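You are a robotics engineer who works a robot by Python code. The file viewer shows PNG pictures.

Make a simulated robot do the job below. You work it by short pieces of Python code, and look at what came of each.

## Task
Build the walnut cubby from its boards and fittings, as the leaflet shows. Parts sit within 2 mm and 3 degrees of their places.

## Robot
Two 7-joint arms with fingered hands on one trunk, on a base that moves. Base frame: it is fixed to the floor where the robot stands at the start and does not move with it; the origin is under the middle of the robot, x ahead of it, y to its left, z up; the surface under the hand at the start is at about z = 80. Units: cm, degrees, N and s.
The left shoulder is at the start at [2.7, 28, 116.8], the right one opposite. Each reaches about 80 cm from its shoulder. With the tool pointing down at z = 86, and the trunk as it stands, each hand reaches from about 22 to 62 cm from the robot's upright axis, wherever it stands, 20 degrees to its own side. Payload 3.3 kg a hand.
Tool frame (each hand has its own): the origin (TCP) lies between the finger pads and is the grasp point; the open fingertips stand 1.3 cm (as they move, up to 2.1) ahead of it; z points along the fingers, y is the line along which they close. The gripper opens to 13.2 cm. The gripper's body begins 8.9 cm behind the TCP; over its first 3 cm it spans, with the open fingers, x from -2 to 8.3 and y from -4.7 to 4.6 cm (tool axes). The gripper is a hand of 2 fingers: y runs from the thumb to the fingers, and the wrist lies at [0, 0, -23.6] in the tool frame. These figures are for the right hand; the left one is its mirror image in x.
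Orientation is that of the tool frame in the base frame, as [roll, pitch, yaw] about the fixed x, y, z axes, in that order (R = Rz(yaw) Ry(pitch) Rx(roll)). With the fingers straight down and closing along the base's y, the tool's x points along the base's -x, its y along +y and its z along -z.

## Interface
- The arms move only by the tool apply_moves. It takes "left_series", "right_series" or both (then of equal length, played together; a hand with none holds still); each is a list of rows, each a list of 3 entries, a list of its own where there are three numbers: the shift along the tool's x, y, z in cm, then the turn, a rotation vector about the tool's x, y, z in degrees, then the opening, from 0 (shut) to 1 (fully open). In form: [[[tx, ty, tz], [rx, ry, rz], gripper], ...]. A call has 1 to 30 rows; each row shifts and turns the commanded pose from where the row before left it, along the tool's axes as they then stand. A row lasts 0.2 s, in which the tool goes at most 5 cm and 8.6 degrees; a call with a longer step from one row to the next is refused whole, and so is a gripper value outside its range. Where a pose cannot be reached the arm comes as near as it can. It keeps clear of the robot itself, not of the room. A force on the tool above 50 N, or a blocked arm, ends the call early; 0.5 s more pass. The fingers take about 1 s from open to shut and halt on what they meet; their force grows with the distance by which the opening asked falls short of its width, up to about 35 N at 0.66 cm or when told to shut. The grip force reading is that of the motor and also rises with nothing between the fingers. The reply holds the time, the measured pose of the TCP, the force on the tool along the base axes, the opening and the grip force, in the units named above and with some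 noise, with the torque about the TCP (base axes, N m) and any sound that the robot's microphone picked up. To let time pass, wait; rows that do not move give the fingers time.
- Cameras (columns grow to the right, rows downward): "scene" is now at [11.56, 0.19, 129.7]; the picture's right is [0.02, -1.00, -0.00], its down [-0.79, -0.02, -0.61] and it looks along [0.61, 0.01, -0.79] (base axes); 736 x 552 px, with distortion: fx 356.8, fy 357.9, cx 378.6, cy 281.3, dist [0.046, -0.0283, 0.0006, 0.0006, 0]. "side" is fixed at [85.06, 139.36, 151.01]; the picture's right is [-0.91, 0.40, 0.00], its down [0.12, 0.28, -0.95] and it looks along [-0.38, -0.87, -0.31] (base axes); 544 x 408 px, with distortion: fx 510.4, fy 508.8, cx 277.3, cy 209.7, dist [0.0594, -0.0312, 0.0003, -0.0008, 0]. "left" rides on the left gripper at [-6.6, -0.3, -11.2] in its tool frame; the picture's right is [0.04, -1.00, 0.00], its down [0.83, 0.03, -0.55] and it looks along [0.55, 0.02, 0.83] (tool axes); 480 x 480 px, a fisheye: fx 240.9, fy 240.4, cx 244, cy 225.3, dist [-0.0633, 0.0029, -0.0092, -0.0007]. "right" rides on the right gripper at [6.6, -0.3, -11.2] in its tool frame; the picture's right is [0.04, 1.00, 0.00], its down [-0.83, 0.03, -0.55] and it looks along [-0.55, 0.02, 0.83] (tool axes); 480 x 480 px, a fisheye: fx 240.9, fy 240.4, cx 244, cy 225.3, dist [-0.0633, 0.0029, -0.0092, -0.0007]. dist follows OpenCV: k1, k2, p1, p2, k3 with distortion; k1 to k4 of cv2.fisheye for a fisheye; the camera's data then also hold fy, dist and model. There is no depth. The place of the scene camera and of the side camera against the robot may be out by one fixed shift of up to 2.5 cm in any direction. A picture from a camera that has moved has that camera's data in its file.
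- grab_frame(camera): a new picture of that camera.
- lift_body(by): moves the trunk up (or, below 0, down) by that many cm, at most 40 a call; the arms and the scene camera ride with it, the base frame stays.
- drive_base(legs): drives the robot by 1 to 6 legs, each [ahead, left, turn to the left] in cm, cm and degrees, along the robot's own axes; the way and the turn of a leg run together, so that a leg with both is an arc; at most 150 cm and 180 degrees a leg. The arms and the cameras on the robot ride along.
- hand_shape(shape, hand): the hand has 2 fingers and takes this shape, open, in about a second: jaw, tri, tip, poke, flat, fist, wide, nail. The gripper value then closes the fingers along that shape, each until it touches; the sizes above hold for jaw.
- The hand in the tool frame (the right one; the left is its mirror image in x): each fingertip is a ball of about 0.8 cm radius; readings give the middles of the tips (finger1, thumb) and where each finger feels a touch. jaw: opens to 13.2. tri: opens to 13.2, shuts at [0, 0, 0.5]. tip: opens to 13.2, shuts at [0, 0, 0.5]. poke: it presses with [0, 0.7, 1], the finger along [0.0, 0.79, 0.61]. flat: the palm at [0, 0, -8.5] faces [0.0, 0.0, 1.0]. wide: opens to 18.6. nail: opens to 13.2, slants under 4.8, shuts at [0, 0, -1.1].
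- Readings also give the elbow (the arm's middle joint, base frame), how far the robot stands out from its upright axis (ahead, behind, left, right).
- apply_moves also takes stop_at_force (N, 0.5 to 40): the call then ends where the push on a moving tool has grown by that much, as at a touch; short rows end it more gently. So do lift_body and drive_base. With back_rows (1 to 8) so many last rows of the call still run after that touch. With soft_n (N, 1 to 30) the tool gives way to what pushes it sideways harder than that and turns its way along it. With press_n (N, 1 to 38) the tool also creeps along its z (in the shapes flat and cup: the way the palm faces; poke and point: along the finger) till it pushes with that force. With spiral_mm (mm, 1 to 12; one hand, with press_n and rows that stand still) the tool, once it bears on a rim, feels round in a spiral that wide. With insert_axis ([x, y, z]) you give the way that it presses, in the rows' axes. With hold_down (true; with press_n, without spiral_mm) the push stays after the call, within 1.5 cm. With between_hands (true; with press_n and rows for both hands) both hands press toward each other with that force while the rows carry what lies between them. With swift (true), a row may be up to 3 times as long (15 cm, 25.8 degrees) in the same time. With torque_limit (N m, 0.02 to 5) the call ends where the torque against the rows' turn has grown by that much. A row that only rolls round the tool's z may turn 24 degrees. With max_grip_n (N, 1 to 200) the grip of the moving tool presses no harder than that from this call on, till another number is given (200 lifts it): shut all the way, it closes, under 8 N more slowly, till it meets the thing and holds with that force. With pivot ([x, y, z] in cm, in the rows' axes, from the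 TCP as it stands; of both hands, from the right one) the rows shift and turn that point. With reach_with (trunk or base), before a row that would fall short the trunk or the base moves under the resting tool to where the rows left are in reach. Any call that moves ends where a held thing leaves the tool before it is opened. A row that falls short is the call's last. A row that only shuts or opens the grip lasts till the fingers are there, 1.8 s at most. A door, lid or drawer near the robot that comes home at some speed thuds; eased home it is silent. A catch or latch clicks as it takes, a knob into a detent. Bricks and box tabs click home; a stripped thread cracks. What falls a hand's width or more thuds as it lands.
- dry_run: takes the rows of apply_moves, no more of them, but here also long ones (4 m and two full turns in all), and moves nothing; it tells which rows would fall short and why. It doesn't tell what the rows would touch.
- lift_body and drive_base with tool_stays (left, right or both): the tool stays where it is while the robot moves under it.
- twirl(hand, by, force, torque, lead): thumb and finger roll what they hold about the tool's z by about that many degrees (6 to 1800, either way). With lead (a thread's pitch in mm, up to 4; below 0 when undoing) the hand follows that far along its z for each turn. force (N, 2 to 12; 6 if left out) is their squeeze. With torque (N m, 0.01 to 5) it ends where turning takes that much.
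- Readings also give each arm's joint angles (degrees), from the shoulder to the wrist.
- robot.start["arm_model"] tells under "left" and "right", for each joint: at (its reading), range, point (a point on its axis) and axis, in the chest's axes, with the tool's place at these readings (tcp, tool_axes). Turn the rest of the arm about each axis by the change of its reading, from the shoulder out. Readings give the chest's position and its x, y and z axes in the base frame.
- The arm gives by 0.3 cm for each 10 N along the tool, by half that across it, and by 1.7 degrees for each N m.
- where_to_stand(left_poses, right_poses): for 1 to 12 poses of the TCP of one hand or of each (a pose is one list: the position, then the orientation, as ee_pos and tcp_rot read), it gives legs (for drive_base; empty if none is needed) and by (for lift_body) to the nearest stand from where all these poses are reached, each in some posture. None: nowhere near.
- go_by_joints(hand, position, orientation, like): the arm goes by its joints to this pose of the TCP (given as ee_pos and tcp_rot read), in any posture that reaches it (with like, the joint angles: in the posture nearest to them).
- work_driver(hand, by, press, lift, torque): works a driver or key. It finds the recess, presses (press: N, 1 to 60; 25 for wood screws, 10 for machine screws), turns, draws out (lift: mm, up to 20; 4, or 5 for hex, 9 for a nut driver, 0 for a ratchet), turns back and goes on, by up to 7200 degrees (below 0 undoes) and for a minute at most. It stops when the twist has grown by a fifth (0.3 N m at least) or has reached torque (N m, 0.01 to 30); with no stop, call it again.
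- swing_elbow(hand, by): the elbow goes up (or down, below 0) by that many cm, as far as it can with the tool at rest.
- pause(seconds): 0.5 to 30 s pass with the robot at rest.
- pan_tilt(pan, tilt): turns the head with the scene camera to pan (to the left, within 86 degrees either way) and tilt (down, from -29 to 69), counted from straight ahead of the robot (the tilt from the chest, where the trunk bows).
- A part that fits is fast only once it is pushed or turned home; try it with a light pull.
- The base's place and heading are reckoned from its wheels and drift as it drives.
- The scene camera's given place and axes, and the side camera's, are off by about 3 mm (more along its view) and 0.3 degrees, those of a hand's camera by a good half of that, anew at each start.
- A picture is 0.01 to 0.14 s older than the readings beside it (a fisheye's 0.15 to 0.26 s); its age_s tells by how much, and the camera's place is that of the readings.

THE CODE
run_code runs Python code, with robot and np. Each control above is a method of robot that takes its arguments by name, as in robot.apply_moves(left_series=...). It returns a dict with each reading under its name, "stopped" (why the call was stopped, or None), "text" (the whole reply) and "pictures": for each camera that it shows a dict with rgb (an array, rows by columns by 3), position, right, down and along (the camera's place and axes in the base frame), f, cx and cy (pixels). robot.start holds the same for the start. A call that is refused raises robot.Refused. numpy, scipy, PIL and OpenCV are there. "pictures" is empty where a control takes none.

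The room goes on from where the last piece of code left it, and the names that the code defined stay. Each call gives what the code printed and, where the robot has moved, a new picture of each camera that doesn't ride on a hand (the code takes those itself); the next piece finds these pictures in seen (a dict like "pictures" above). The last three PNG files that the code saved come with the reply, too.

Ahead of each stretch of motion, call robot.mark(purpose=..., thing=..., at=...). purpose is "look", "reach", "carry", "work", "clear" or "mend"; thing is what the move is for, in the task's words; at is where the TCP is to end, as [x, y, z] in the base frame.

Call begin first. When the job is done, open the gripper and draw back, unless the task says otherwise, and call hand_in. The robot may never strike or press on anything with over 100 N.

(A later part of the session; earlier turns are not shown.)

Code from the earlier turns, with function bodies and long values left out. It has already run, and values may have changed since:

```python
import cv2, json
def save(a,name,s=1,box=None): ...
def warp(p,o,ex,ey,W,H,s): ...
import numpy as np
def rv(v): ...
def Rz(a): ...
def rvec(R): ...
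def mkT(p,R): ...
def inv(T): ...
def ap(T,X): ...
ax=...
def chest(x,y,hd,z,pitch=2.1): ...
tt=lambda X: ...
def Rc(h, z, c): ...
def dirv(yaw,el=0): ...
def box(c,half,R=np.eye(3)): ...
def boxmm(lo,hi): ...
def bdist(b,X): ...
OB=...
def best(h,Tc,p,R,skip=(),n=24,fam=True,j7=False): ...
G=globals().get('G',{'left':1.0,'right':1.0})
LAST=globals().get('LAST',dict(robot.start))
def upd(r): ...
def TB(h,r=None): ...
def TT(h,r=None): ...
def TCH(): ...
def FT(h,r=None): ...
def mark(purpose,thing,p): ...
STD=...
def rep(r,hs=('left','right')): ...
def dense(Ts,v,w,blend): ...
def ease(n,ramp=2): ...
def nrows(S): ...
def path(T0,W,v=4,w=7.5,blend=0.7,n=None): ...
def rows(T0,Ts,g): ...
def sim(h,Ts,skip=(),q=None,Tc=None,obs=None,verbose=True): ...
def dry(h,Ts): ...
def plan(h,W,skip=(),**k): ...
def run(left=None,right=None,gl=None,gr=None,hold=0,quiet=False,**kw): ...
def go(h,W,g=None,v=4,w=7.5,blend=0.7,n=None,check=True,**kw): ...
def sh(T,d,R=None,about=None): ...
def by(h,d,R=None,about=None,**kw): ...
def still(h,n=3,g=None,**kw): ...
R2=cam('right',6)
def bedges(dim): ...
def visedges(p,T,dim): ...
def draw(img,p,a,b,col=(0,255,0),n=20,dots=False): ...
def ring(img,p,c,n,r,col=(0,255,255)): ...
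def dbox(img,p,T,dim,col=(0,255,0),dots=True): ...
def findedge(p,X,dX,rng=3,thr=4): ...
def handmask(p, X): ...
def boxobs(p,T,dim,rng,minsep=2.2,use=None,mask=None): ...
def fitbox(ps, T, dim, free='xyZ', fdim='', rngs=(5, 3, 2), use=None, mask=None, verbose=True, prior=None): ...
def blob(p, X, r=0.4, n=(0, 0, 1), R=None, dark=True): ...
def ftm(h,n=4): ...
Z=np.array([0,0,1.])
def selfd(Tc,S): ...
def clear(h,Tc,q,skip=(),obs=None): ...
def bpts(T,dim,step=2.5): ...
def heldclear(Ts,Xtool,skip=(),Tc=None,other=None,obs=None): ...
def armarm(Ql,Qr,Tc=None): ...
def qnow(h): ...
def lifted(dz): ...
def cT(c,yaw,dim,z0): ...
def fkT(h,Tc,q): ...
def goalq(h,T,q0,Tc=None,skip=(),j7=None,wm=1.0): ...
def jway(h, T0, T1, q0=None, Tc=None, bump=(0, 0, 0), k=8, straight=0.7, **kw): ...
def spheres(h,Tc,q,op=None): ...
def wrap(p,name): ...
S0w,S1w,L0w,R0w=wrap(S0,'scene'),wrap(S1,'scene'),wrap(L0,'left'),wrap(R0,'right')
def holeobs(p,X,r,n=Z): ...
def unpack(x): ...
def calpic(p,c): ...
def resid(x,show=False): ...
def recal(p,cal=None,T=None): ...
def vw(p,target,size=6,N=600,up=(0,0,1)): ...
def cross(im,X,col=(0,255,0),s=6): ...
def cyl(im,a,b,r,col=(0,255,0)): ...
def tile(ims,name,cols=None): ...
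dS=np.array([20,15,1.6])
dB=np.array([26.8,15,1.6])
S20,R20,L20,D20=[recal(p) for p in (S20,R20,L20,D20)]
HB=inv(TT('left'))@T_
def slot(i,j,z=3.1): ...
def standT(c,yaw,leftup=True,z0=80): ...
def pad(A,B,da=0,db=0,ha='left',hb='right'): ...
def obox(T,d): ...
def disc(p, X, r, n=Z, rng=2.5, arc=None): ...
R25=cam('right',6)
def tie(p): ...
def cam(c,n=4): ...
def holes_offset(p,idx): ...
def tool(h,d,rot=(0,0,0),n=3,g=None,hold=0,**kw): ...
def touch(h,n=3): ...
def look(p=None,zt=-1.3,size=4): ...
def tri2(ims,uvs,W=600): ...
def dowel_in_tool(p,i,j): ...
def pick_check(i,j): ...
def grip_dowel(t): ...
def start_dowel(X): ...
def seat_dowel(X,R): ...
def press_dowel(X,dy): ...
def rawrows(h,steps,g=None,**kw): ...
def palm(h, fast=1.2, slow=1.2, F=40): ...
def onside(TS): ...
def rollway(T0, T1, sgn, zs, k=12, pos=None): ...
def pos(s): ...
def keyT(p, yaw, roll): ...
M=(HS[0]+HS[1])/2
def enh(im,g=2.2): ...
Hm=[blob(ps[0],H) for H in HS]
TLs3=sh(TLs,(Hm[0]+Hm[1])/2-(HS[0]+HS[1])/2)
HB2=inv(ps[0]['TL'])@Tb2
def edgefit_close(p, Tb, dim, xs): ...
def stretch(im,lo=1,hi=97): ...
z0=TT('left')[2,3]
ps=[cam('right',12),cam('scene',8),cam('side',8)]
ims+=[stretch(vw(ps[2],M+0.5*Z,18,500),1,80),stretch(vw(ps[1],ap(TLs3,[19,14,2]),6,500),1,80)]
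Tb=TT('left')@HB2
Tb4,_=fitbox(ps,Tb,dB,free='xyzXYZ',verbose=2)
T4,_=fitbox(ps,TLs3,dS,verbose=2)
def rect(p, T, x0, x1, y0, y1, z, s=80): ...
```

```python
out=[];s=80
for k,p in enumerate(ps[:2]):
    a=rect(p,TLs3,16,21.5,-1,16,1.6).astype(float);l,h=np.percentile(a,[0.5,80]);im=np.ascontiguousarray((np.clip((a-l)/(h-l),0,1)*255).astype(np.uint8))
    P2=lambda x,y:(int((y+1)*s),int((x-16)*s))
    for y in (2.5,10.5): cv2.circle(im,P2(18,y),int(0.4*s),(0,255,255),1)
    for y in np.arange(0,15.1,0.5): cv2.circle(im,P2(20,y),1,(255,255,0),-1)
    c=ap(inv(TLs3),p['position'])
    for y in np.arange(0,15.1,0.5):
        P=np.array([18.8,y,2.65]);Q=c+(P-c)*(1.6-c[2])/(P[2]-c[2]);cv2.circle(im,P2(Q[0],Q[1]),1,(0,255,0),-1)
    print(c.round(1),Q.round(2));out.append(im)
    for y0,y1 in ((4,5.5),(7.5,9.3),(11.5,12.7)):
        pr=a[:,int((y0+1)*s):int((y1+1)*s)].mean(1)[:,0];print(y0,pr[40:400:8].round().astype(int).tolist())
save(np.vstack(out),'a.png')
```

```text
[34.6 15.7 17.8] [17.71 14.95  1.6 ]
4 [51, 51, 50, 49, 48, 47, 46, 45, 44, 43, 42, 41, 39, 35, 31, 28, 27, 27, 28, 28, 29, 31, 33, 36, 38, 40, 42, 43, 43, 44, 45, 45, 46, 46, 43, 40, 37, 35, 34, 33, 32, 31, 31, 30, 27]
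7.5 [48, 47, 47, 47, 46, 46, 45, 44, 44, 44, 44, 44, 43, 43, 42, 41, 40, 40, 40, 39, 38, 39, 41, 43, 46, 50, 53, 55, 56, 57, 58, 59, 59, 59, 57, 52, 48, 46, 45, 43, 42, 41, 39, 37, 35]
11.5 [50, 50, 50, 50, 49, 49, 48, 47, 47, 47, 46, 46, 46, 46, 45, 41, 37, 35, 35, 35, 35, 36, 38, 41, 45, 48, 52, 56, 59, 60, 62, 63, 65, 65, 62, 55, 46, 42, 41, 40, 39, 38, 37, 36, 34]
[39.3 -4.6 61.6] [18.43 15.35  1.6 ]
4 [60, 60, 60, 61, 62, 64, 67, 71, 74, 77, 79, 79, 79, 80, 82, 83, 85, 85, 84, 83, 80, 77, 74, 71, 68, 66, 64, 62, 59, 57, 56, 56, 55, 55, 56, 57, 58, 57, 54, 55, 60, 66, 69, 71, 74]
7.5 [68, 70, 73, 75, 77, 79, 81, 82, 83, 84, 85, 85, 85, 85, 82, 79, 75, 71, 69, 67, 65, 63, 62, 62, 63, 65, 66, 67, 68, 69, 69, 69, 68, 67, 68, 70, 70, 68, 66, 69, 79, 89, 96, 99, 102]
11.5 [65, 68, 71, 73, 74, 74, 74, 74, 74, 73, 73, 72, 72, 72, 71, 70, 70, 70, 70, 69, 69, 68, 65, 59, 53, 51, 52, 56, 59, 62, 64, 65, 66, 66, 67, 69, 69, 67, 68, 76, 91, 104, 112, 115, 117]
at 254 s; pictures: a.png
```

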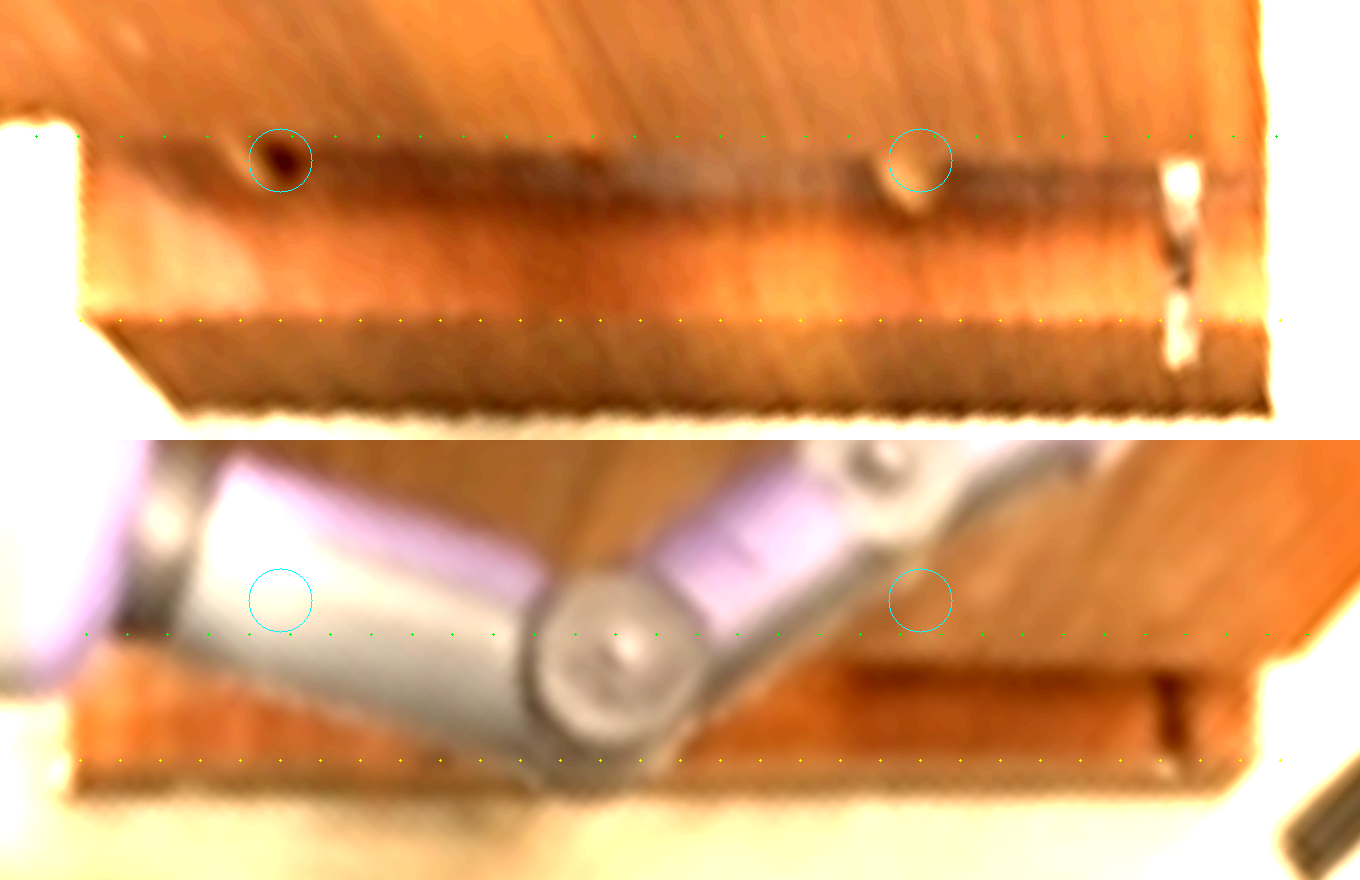

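```python
T=TT('left');z0=T[2,3]
T1=sh(T,0.04*dirv(-45),Rz(1.7),Hm[0])
mark("work","bottom board onto the left side",T1[:3,3]-[0,0,0.5])
r=go('left',[sh(T,[0,0,0.3]),sh(T1,[0,0,0.3])],n=4,blend=0,hold=1,check=False,quiet=True)
r=by('left',[0,0,-1.4],n=8,stop_at_force=16,check=False)
print('went',z0-TT('left')[2,3])
def plinth(p,T,x0=16,x1=21.5,s=80,gap=1.05):
    a=rect(p,T,x0,x1,-1,16,1.6,s).astype(float);l,h=np.percentile(a,[0.5,80]);im=np.ascontiguousarray((np.clip((a-l)/(h-l),0,1)*255).astype(np.uint8))
    P2=lambda x,y:(int((y+1)*s),int((x-x0)*s));c=ap(inv(T),p['position'])
    for y in (2.5,10.5): cv2.circle(im,P2(18,y),int(0.4*s),(0,255,255),1)
    for y in np.arange(0,15.1,0.5):
        cv2.circle(im,P2(20,y),1,(255,255,0),-1);cv2.circle(im,P2(18.8,y),1,(255,255,255),-1)
        P=np.array([18.8,y,1.6+gap]);Q=c+(P-c)*(1.6-c[2])/(P[2]-c[2]);cv2.circle(im,P2(Q[0],Q[1]),1,(0,255,0),-1)
    return im
ps=[cam('right',8),cam('scene',6)];save(np.vstack([plinth(p,TLs3) for p in ps]),'a.png')
```

```text
t 257.2 stopped: stopped in row 7 (left hand): the force on the tool changed by as much as was asked; the commanded pose now lies on the row's line, as far along as the tool got chest z 129.97 {'left_touch': [[-0.05, 1.03, 0.33], [-0.04, -0.59, 0.34]], "left joints allow a turn about the tool's z of": [340.0, -100.0], 'stopped in row 7 (left hand)': "the force on the tool changed by as much as was asked; the commanded pose now lies on the row's line, as far along as the tool got"}
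  left p [37.47 30.3  91.37] z [0.7, -0.714, 0.006] y [0.714, 0.699, -0.047] F [-0.7  0.7  1.5] M [0.05 0.11 0.  ] open 1.34 gf 35.0 tips [[0.03, 1.4, 0.39], [-0.01, -1.06, 0.4]] q [11, 14, -48, 76, -24, 22, 102]
went 0.03999999999999204
at 257 s; pictures: scene, side, a.png
```

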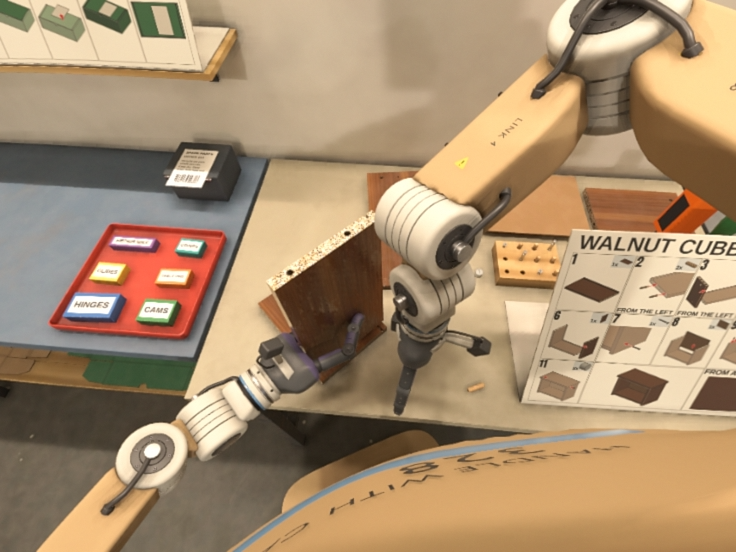

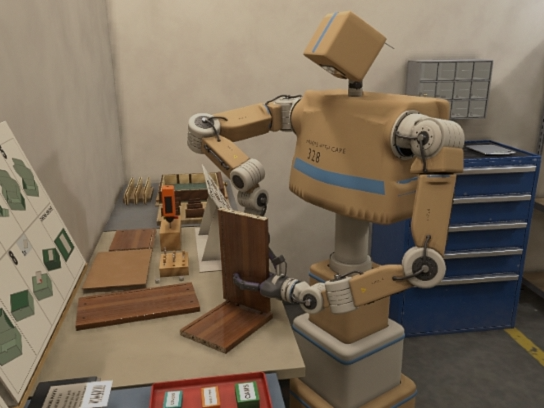

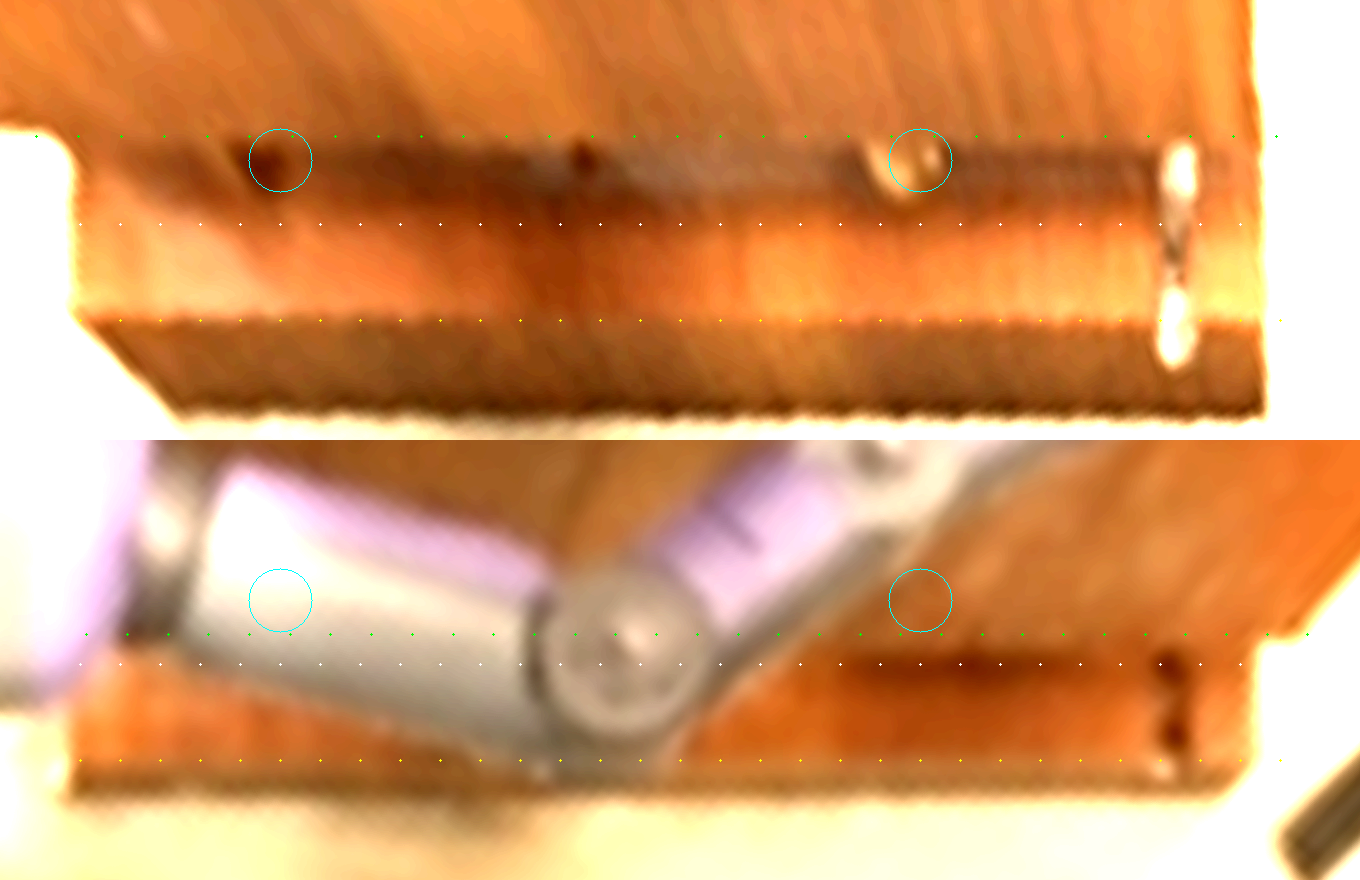

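```python
T=TT('left');z0=T[2,3];ax=(T[:3,:3].T@[0,0,-1]).round(3).tolist();print(ax)
r=upd(robot.apply_moves(left_series=[[[0,0,0],[0,0,0],0.0]]*3,press_n=22,spiral_mm=3,insert_axis=ax));rep(r,'left')
print('went',(TT('left')[:3,3]-T[:3,3]).round(2))
ps=[cam('right',8),cam('scene',6)];save(np.vstack([plinth(p,TLs3) for p in ps]),'a.png')
```

```text
[0.999, 0.047, -0.006]
t 264.5 stopped: stopped in row 3 (left hand): it sank and bears again, or is held from two sides; the commanded pose is now the measured one chest z 129.96 {'left_mean force': [-0.58, -0.13, 2.68], 'left_touch': [[0.03, 1.06, 0.44], [0.04, -0.63, 0.38]], 'right_mean force': [0.03, 0.02, 0.01], "left joints allow a turn about the tool's z of": [340.0, -110.0], 'the left tool went since the first touch': [0.09, 0.11, -0.66], 'stopped in row 3 (left hand)': 'it sank and bears again, or is held from two sides; the commanded pose is now the measured one'}
  left p [37.48 30.31 90.74] z [0.702, -0.712, 0.029] y [0.712, 0.702, -0.007] F [-1.7 -0.5  1. ] M [-0.06  0.02 -0.02] open 1.33 gf 35.4 tips [[0.03, 1.4, 0.39], [-0.01, -1.06, 0.4]] q [12, 13, -49, 72, -24, 26, 98]
went [ 0.02  0.01 -0.63]
at 265 s; pictures: scene, side, a.png
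```

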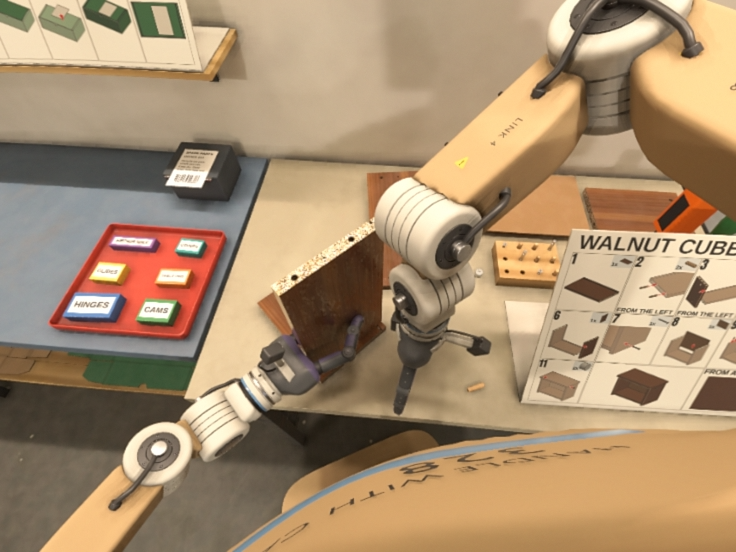

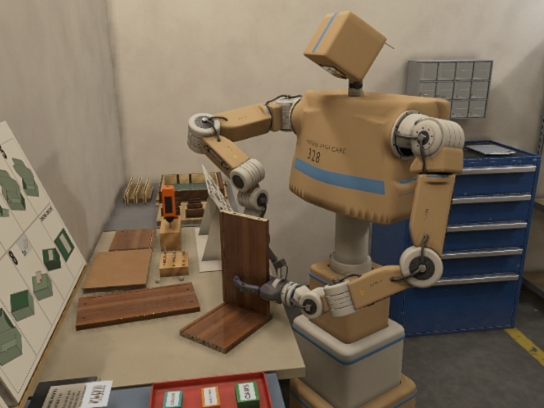

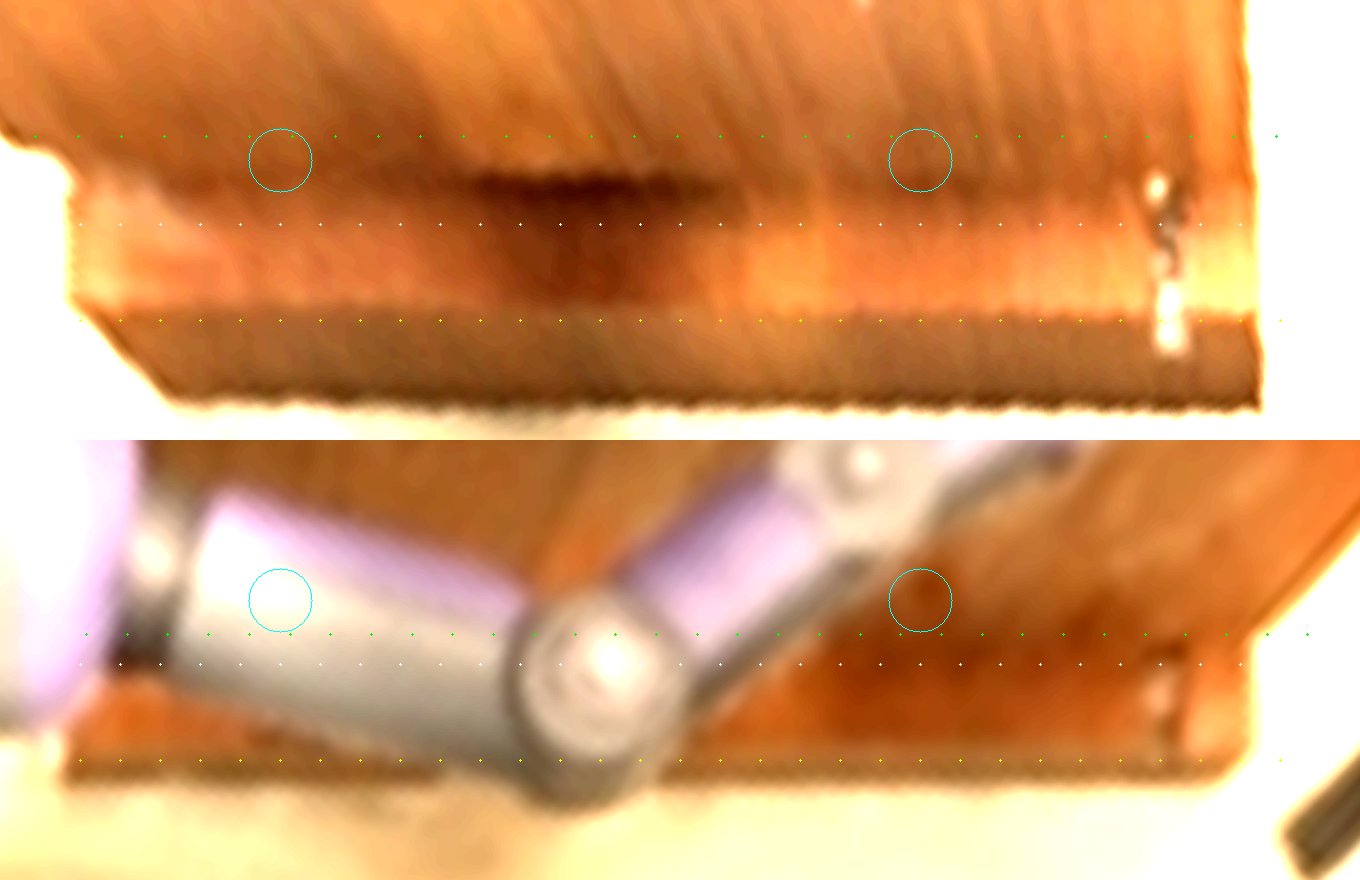

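```python
TLs4,_=fitbox([ps[0]],TLs3,dS,use=[6,7],free='xyZ',verbose=1)
TLs4=sh(TLs3,0.17*dirv(45)+0.1*dirv(135))
Xp=ap(TLs4,[18,4.3,1.6+26.8+0.45]);print(Xp)
RP=Rc('right',[0,0,-1],dirv(-45))
W=[mkT([39,16.5,95],Rc('right',[0,0,-1],dirv(-70))),mkT([45.3,21,101.3],RP),mkT([42.5,25.3,101.5],RP),mkT([*(Xp[:2]+0.7*dirv(-45)[:2]),101.3],RP),mkT([*Xp[:2],Xp[2]-9.1+0.5],RP)]
Ts=plan('right',W,v=3.5,blend=0.45)
Tb=TT('left')@HB;QR,_,_=sim('right',Ts,obs={'b':obox(onside(TLs4),dB),'leaf':OB['leaf']});armarm(np.tile(qnow('left'),(len(QR),1)),QR)
tipd=[bdist(obox(onside(TLs4),dB),ap(T,[[0,s*y,z] for s in(1,-1) for y,z in ((7.4,0.5),(6.3,-4),(4,-8))])).min() for T in Ts];print(np.round(tipd,1))
```

```text
fit c [36.82 42.45 80.8 ] o [38.56 54.83 80.  ] rpy [   0.      0.   -134.86] dim [20.  15.   1.6] n 44 mad 0.11
[ 34.05  33.76 108.85]
sim right n 15 err 0.0@12 clear 5.7 self@0 margin 15 j2@14 qend [ 108.   -8. -111.   93.  -66.   16.   -9.]
  dry: every row is in reach
sim right n 15 err 0.0@12 clear 0.9 b@14 margin 15 j2@14 qend [ 108.   -8. -111.   93.  -66.   16.   -9.]
arm-arm 6.9@0
[7.8 7.4 7.3 7.4 7.6 7.5 6.7 6.4 6.2 4.5 3.3 3.3 3.3 3.2 3.2]
at 265 s; pictures: scene, side
```

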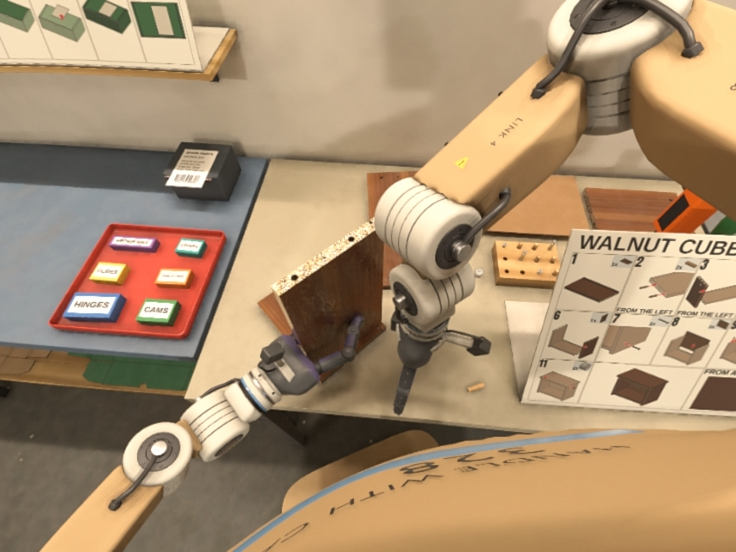

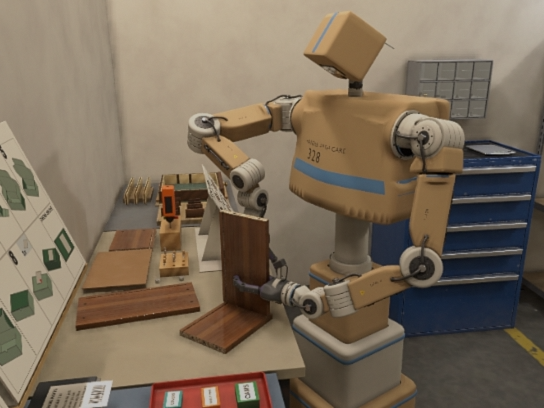

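```python
pS=cam('scene',4);pD=cam('side',4)
Tb5,_=fitbox([pS,pD],sh(onside(TLs4),[0,0,0.45]),dB,free='xyzXYZ');print('tilt',rvec(Tb5[:3,:3]@onside(TLs4)[:3,:3].T),ap(Tb5,[0,10.7,0.8]),ap(Tb5,[26.8,10.7,0.8]))
mark("reach","bottom board",Ts[-1][:3,3])
r=run(right=Ts,hold=1)
q=cam('right',2);tile([q],'a.png')
```

```text
fit c [36.61 31.41 95.39] o [ 41.57  25.36 108.63] rpy [ 66.74  88.72 112.77] dim [26.8 15.   1.6] n 237 mad 0.38
tilt [1.18 0.49 0.68] [ 34.42  33.36 108.85] [34.19 33.91 82.06]
t 268.7 stopped: None chest z 129.95 {'left_touch': [[-0.02, 0.97, 0.35], [-0.03, -0.58, 0.4]], "right joints allow a turn about the tool's z of": [180.0, -130.0]}
  right p [ 33.96  33.67 100.26] z [-0.001, 0.001, -1.0] y [-0.707, -0.707, 0.0] F [ 0.2 -1.   0.3] M [-0.02 -0.   -0.02] open 13.21 gf 0.0 tips [[0.03, 7.35, 0.45], [0.03, -7.54, 0.55]] q [108, -8, -110, 94, -66, 16, -8]
at 269 s; pictures: scene, side, a.png
```

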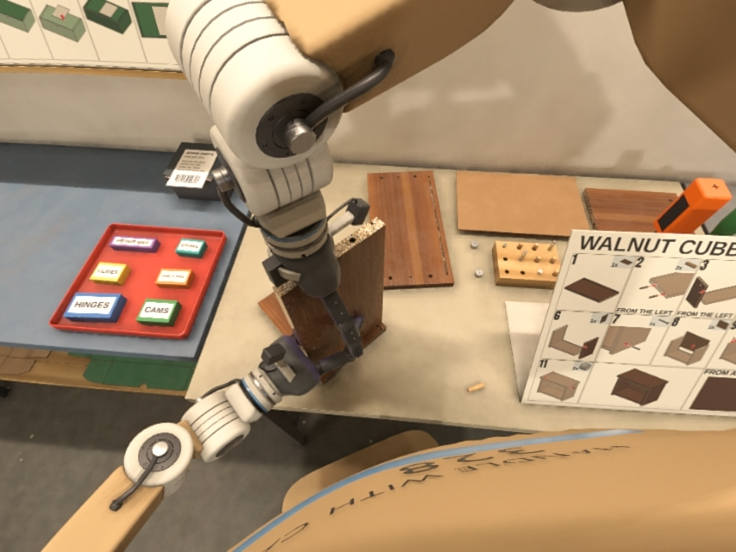

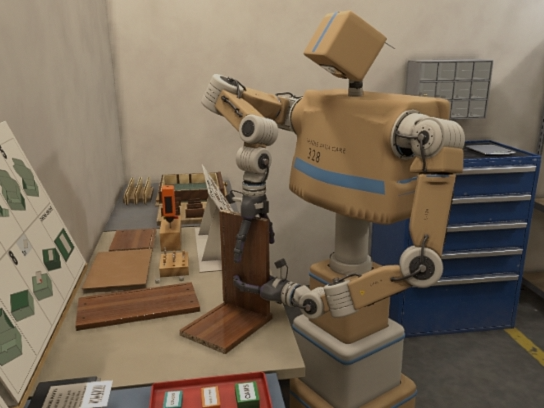

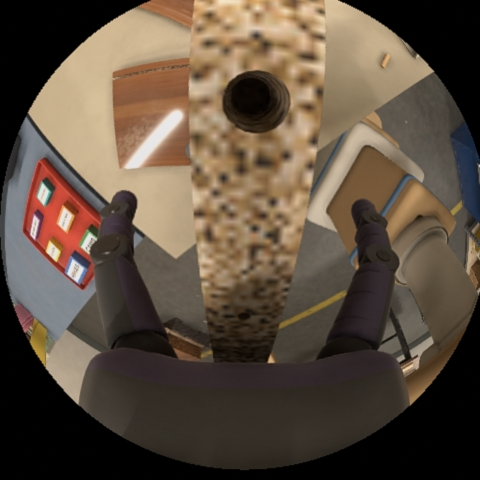

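```python
TLp=TT('left');TRp=TT('right')
mark("work","left side joint",TRp[:3,3]-[0,0,1.0])
A=path(TLp,[sh(TLp,[0,0,-0.95],rv(1.2*dirv(45)),ap(TLp,[0,0,1.3]))],n=10)
B=path(TRp,[sh(TRp,[0,0,-2.15])],n=13)
print(A[-1][:3,2])
r=run(left=[TLp]*3+A,right=B,hold=3)
ps=[cam('scene',4),cam('side',6)];save(np.vstack([plinth(ps[0],TLs4,gap=0)]),'a.png');tile([stretch(vw(ps[1],M+0.5*Z,18,600),1,80)],'b.png')
```

```text
[ 0.7  -0.71  0.01]
t 271.9 stopped: None chest z 129.88 {'left_mean force': [-0.76, 1.44, 12.56], 'left_touch': [[-0.04, 1.02, 0.32], [-0.01, -0.64, 0.39]], 'right_mean force': [0.15, 0.94, 25.03], "left joints allow a turn about the tool's z of": [340.0, -110.0], "right joints allow a turn about the tool's z of": [180.0, -120.0]}
  left p [37.38 30.36 90.3 ] z [0.702, -0.712, 0.024] y [0.712, 0.702, -0.002] F [-0.7  1.2 12.1] M [-0.01 -0.03  0.03] open 1.34 gf 35.3 tips [[0.03, 1.4, 0.39], [-0.01, -1.06, 0.4]] q [13, 12, -49, 70, -24, 27, 98]
  right p [33.96 33.83 99.13] z [0.002, 0.002, -1.0] y [-0.708, -0.706, -0.003] F [ 0.2  0.4 23.9] M [-0.09  0.02  0.  ] open 13.21 gf 0.1 tips [[0.03, 7.35, 0.45], [0.03, -7.54, 0.55]] q [106, -8, -111, 93, -66, 14, -9]
at 272 s; pictures: scene, side, a.png, b.png
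```

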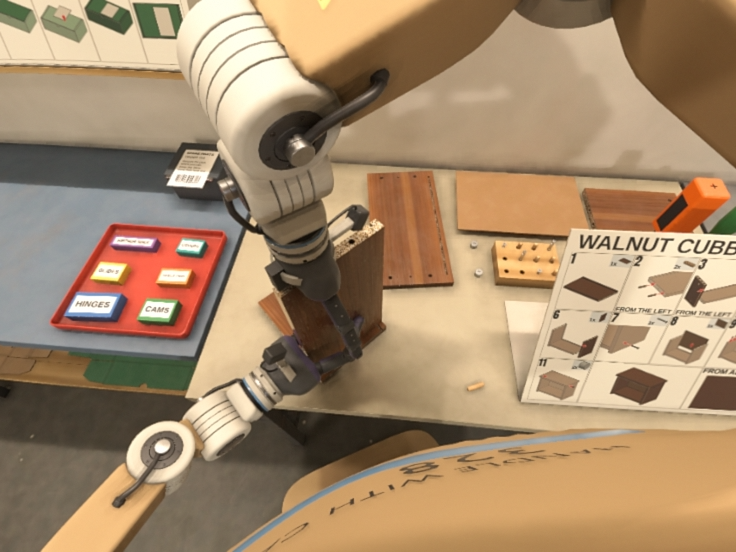

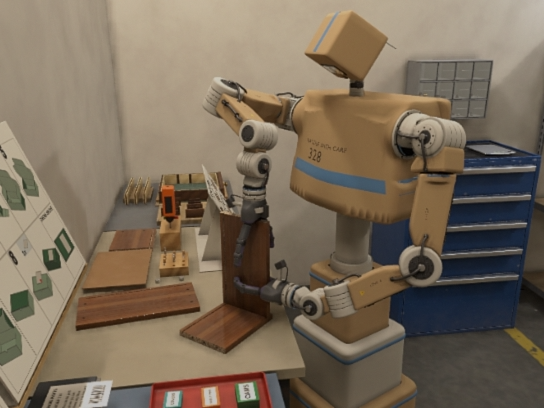

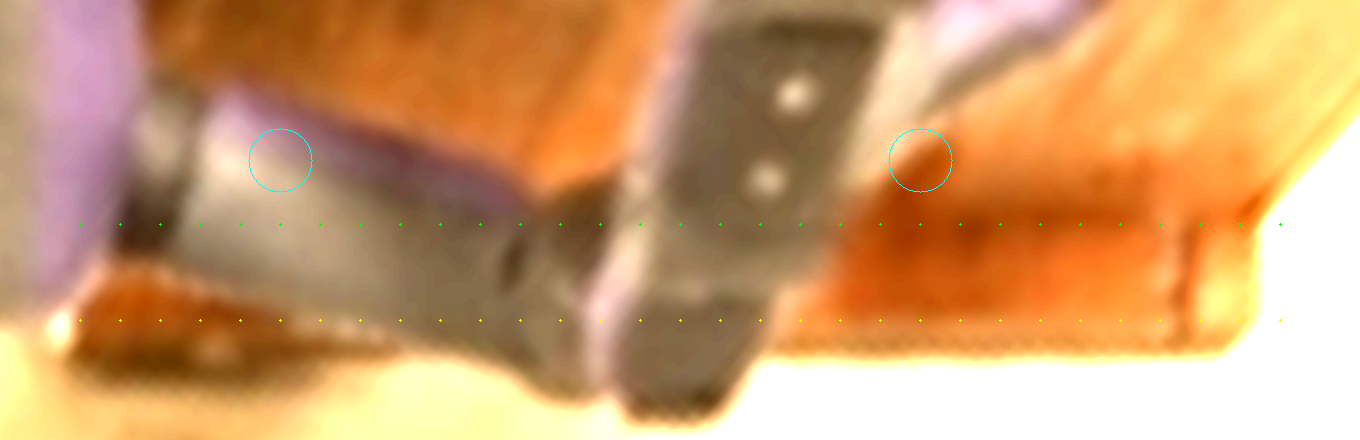

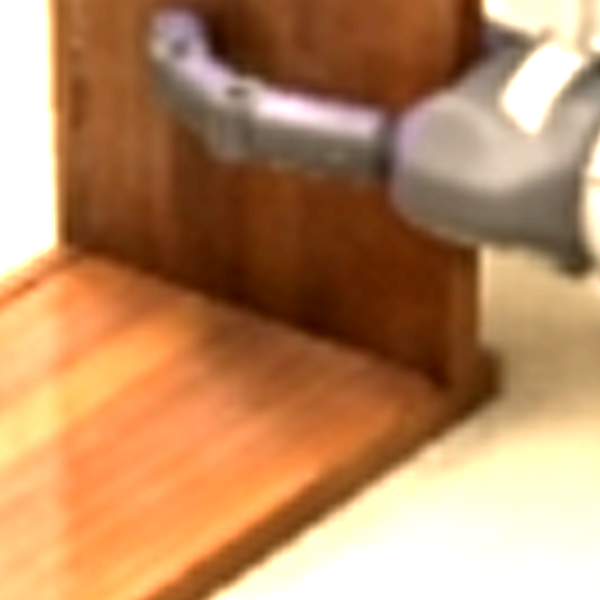

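```python
TLp=TT('left');TRp=TT('right')
r=run(left=path(TLp,[sh(TLp,[0,0,-0.35])],n=3),right=path(TRp,[sh(TRp,[0,0,-0.5])],n=3),hold=3)
```

```text
t 273.2 stopped: None chest z 129.99 {'left_mean force': [-1.25, 2.89, 18.18], 'left_touch': [[-0.01, 1.02, 0.34], [0.07, -0.63, 0.45]], 'right_mean force': [0.93, -0.43, 37.68], "left joints allow a turn about the tool's z of": [340.0, -110.0], "right joints allow a turn about the tool's z of": [180.0, -120.0]}
  left p [37.44 30.29 90.26] z [0.703, -0.711, 0.026] y [0.711, 0.703, 0.0] F [-2.1  2.3 17.3] M [0.04 0.05 0.02] open 1.34 gf 34.8 tips [[0.03, 1.4, 0.39], [-0.01, -1.06, 0.4]] q [13, 12, -49, 70, -24, 28, 98]
  right p [33.98 33.96 99.02] z [0.0, 0.007, -1.0] y [-0.708, -0.706, -0.005] F [-0.4  0.2 37.4] M [ 0.    0.07 -0.02] open 13.21 gf 0.1 tips [[0.03, 7.35, 0.45], [0.03, -7.54, 0.55]] q [106, -8, -111, 93, -65, 14, -9]
at 273 s; pictures: scene, side
```

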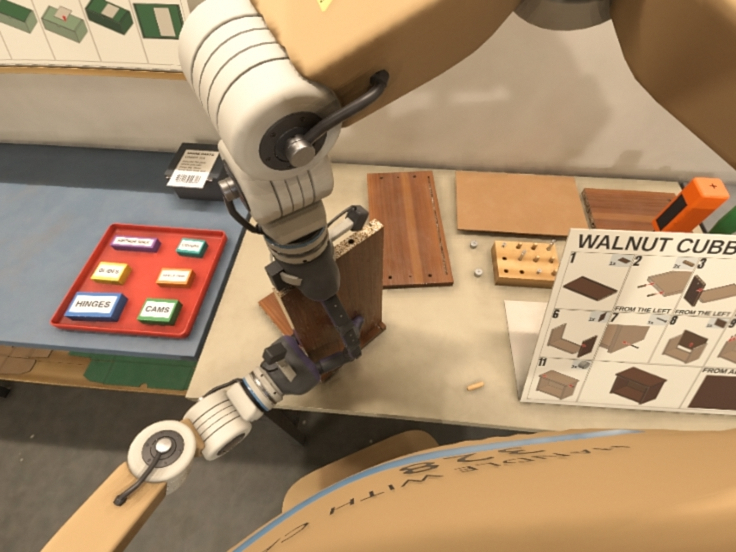

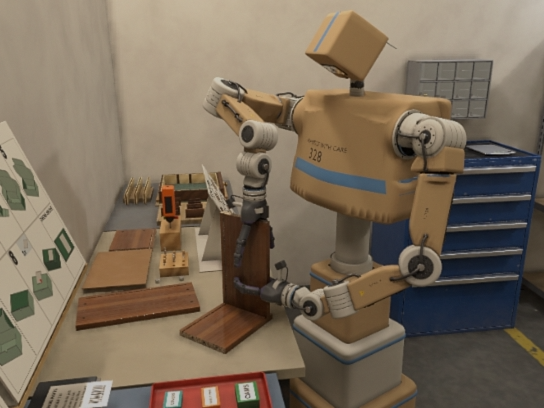

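```python
print(LAST['trunk travel left (down, up)'])
Xdr=np.array([56.5,-23.2,94])
ims=[vw(p,Xdr,26,500) for p in (R0w,S0w,cam('scene',6),D20,R2,R25)]
tile(ims,'a.png',3)
for z in (129.6,133,136,140):
    Tc=chest(3,22,25,z)
    o=[]
    for nm,p,cd in (('drv',[56.5,-23.2,93],90),('scr',slot(2,0,18),60),('hi',[43.3,33.7,128],0),('lo',[43.3,33.7,121],0)):
        s,q,c=best('right',Tc,np.array(p,float),Rc('right',[0,0,-1],dirv(cd)),skip=('drv','holder','green'));o.append((nm,round(s),None if q is None else q.round().astype(int).tolist(),c and c[:2]))
    T=keyT([45.2,31.8,98],-45,0);s,q,c=best('left',Tc,T[:3,3],T[:3,:3]);o.append(('L',round(s),q.round().astype(int).tolist()))
    print(z,o)
```

```text
[-58.1, 18.0]
129.6 [('drv', 16, [106, 76, -128, 68, -68, 12, 108], (np.float64(7.4), 'leaf')), ('scr', 3, [119, 43, -144, 89, -55, 20, -172], (np.float64(9.0), 'leaf')), ('hi', 3, [149, -19, -144, 57, -58, 83, -83], (np.float64(6.2), 'self')), ('lo', 12, [141, -11, -130, 70, -61, 62, -76], (np.float64(9.7), 'self')), ('L', 36, [50, 17, -101, 76, 25, 15, -34])]
133 [('drv', 16, [100, 74, -131, 66, -59, 15, 111], (np.float64(7.4), 'leaf')), ('scr', 3, [113, 43, -144, 87, -52, 17, -172], (np.float64(9.0), 'leaf')), ('hi', 9, [146, -14, -135, 63, -61, 72, -80], (np.float64(7.9), 'self')), ('lo', 15, [137, -8, -126, 74, -60, 54, -73], (np.float64(11.2), 'self')), ('L', 36, [46, 14, -100, 66, 27, 21, -34])]
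136 [('drv', 24, [79, 73, -109, 60, -60, 12, 106], (np.float64(7.4), 'leaf')), ('scr', 5, [83, 50, -92, 76, -79, -3, 171], (np.float64(9.0), 'leaf')), ('hi', 12, [145, -11, -135, 72, -50, 65, -69], (np.float64(9.2), 'self')), ('lo', 16, [133, -7, -125, 77, -60, 49, -71], (np.float64(11.7), 'self')), ('L', 31, [43, 9, -104, 54, 32, 27, -30])]
140 [('drv', 29, [75, 68, -118, 55, -49, 17, 111], (np.float64(7.4), 'leaf')), ('scr', 10, [77, 48, -93, 71, -74, -5, 168], (np.float64(9.0), 'leaf')), ('hi', 15, [137, -8, -126, 74, -60, 54, -73], (np.float64(11.2), 'self')), ('lo', 17, [128, -6, -124, 80, -59, 42, -68], (np.float64(11.4), 'self')), ('L', 19, [33, 2, -73, 39, 0, 43, -59])]
at 273 s; pictures: a.png
```

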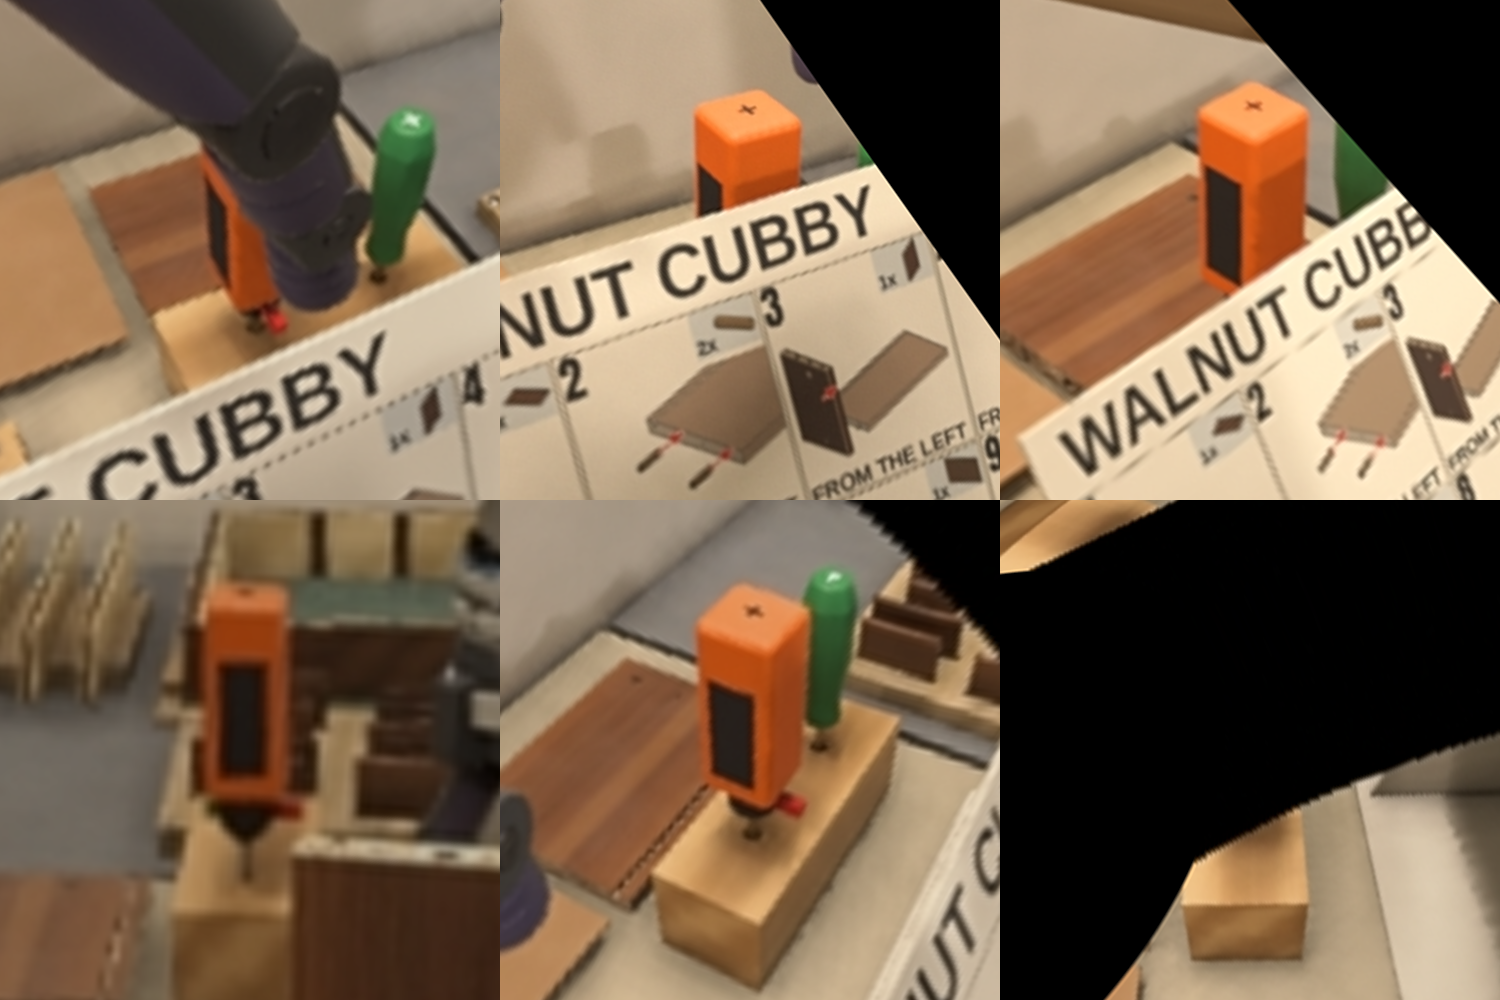

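```python
src='''
CMD={}
def run(left=None,right=None,gl=None,gr=None,hold=0,quiet=False,**kw):
    ser={};n=max(len(x) for x in (left,right) if x is not None)+hold
    for h,Ts,g in (('left',left,gl),('right',right,gr)):
        if Ts is None: continue
        Ts=list(Ts)+[Ts[-1]]*(n-len(Ts))
        if g is None: g=G[h]
        g=np.atleast_1d(g);g=np.r_[g,[g[-1]]*n][:n]
        ser[h]=rows(CMD.pop(h) if h in CMD else TT(h),Ts,g)
    nc=int(np.ceil(n/30));m=int(np.ceil(n/nc))
    for i in range(0,n,m):
        r=upd(robot.apply_moves(**{h+'_series':s[i:i+m] for h,s in ser.items()},**kw))
        for h,s in ser.items(): G[h]=s[i:i+m][-1][2]
        if r['stopped']: break
    if not quiet: rep(r,tuple(ser))
    return r
def rep(r,hs=('left','right')):
    if isinstance(hs,str): hs=(hs,)
    print('t',r.get('clock'),'stopped:',r.get('stopped'),'chest z',r['chest position'][2],{k:v for k,v in r.items() if k not in STD and 'joints allow' not in k and not k.startswith('stopped in')})
    for h in hs:
        T=TT(h,r);f,m=FT(h,r)
        print(' ',h,'p',T[:3,3].round(2),'z',np.round(T[:3,2],3).tolist(),'y',np.round(T[:3,1],3).tolist(),'F',f.round(1),'M',m.round(2),'open',r[h+'_opening'],'gf',r[h+'_grip_force'],'tips',r[h+'_fingertips'],'q',np.round(r[h+'_joint angles']).astype(int).tolist())
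'''
open('lib13.py','w').write(src);exec(src)
TLp=TT('left');TRp=TT('right');pS=cam('scene',4);pD=cam('side',4)
TBs=onside(TLs4);HB=inv(TLp)@TBs;HS_=inv(TLp)@TLs4;print(HB.round(3))
XL=np.r_[bpts(HB,dB),bpts(HS_,dS)]
CMD['left']=sh(TLp,[0,0,-0.8],rv(0.8*dirv(45)));CMD['right']=sh(TRp,[0,0,-1.4])
mark("carry","bottom with left side",TLp[:3,3]+[0,0,7])
r=run(left=path(CMD['left'],[sh(TLp,[0,0,0.1])],n=4),right=path(CMD['right'],[sh(TRp,[0,0,3.2])],n=4),quiet=True)
r=upd(robot.lift_body(by=7));rep(r)
ps=[cam('scene',4),cam('side',4),cam('left',2)];T=TT('left')
ims=[vw(p,ap(T@HB,[18,7.5,5]),40,600) for p in ps[:2]]
for im in ims: dbox(im['rgb'],im,T@HB,dB);dbox(im['rgb'],im,T@HS_,dS,(255,255,0))
tile(ims,'a.png')
```

```text
[[  1.    -0.03  -0.   -17.98]
 [ -0.    -0.01   1.    -0.65]
 [ -0.03  -1.    -0.01   6.33]
 [  0.     0.     0.     1.  ]]
t 275.9 stopped: None chest z 136.96 {'left_touch': [[0.01, 1.04, 0.4], [0.02, -0.56, 0.43]]}
  left p [37.41 30.26 97.27] z [0.702, -0.712, 0.025] y [0.712, 0.702, -0.013] F [-0.4 -1.  -6.2] M [-0.2   0.08 -0.02] open 1.34 gf 35.1 tips [[0.03, 1.4, 0.39], [-0.01, -1.06, 0.4]] q [8, 6, -33, 68, -41, 22, 86]
  right p [ 33.93  33.79 108.98] z [-0.001, -0.001, -1.0] y [-0.708, -0.706, 0.002] F [ 0.  -0.6  0.7] M [ 0.02  0.   -0.02] open 13.21 gf 0.0 tips [[0.03, 7.35, 0.45], [0.03, -7.54, 0.55]] q [102, -6, -98, 92, -80, 12, -12]
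at 276 s; pictures: scene, side, a.png
```

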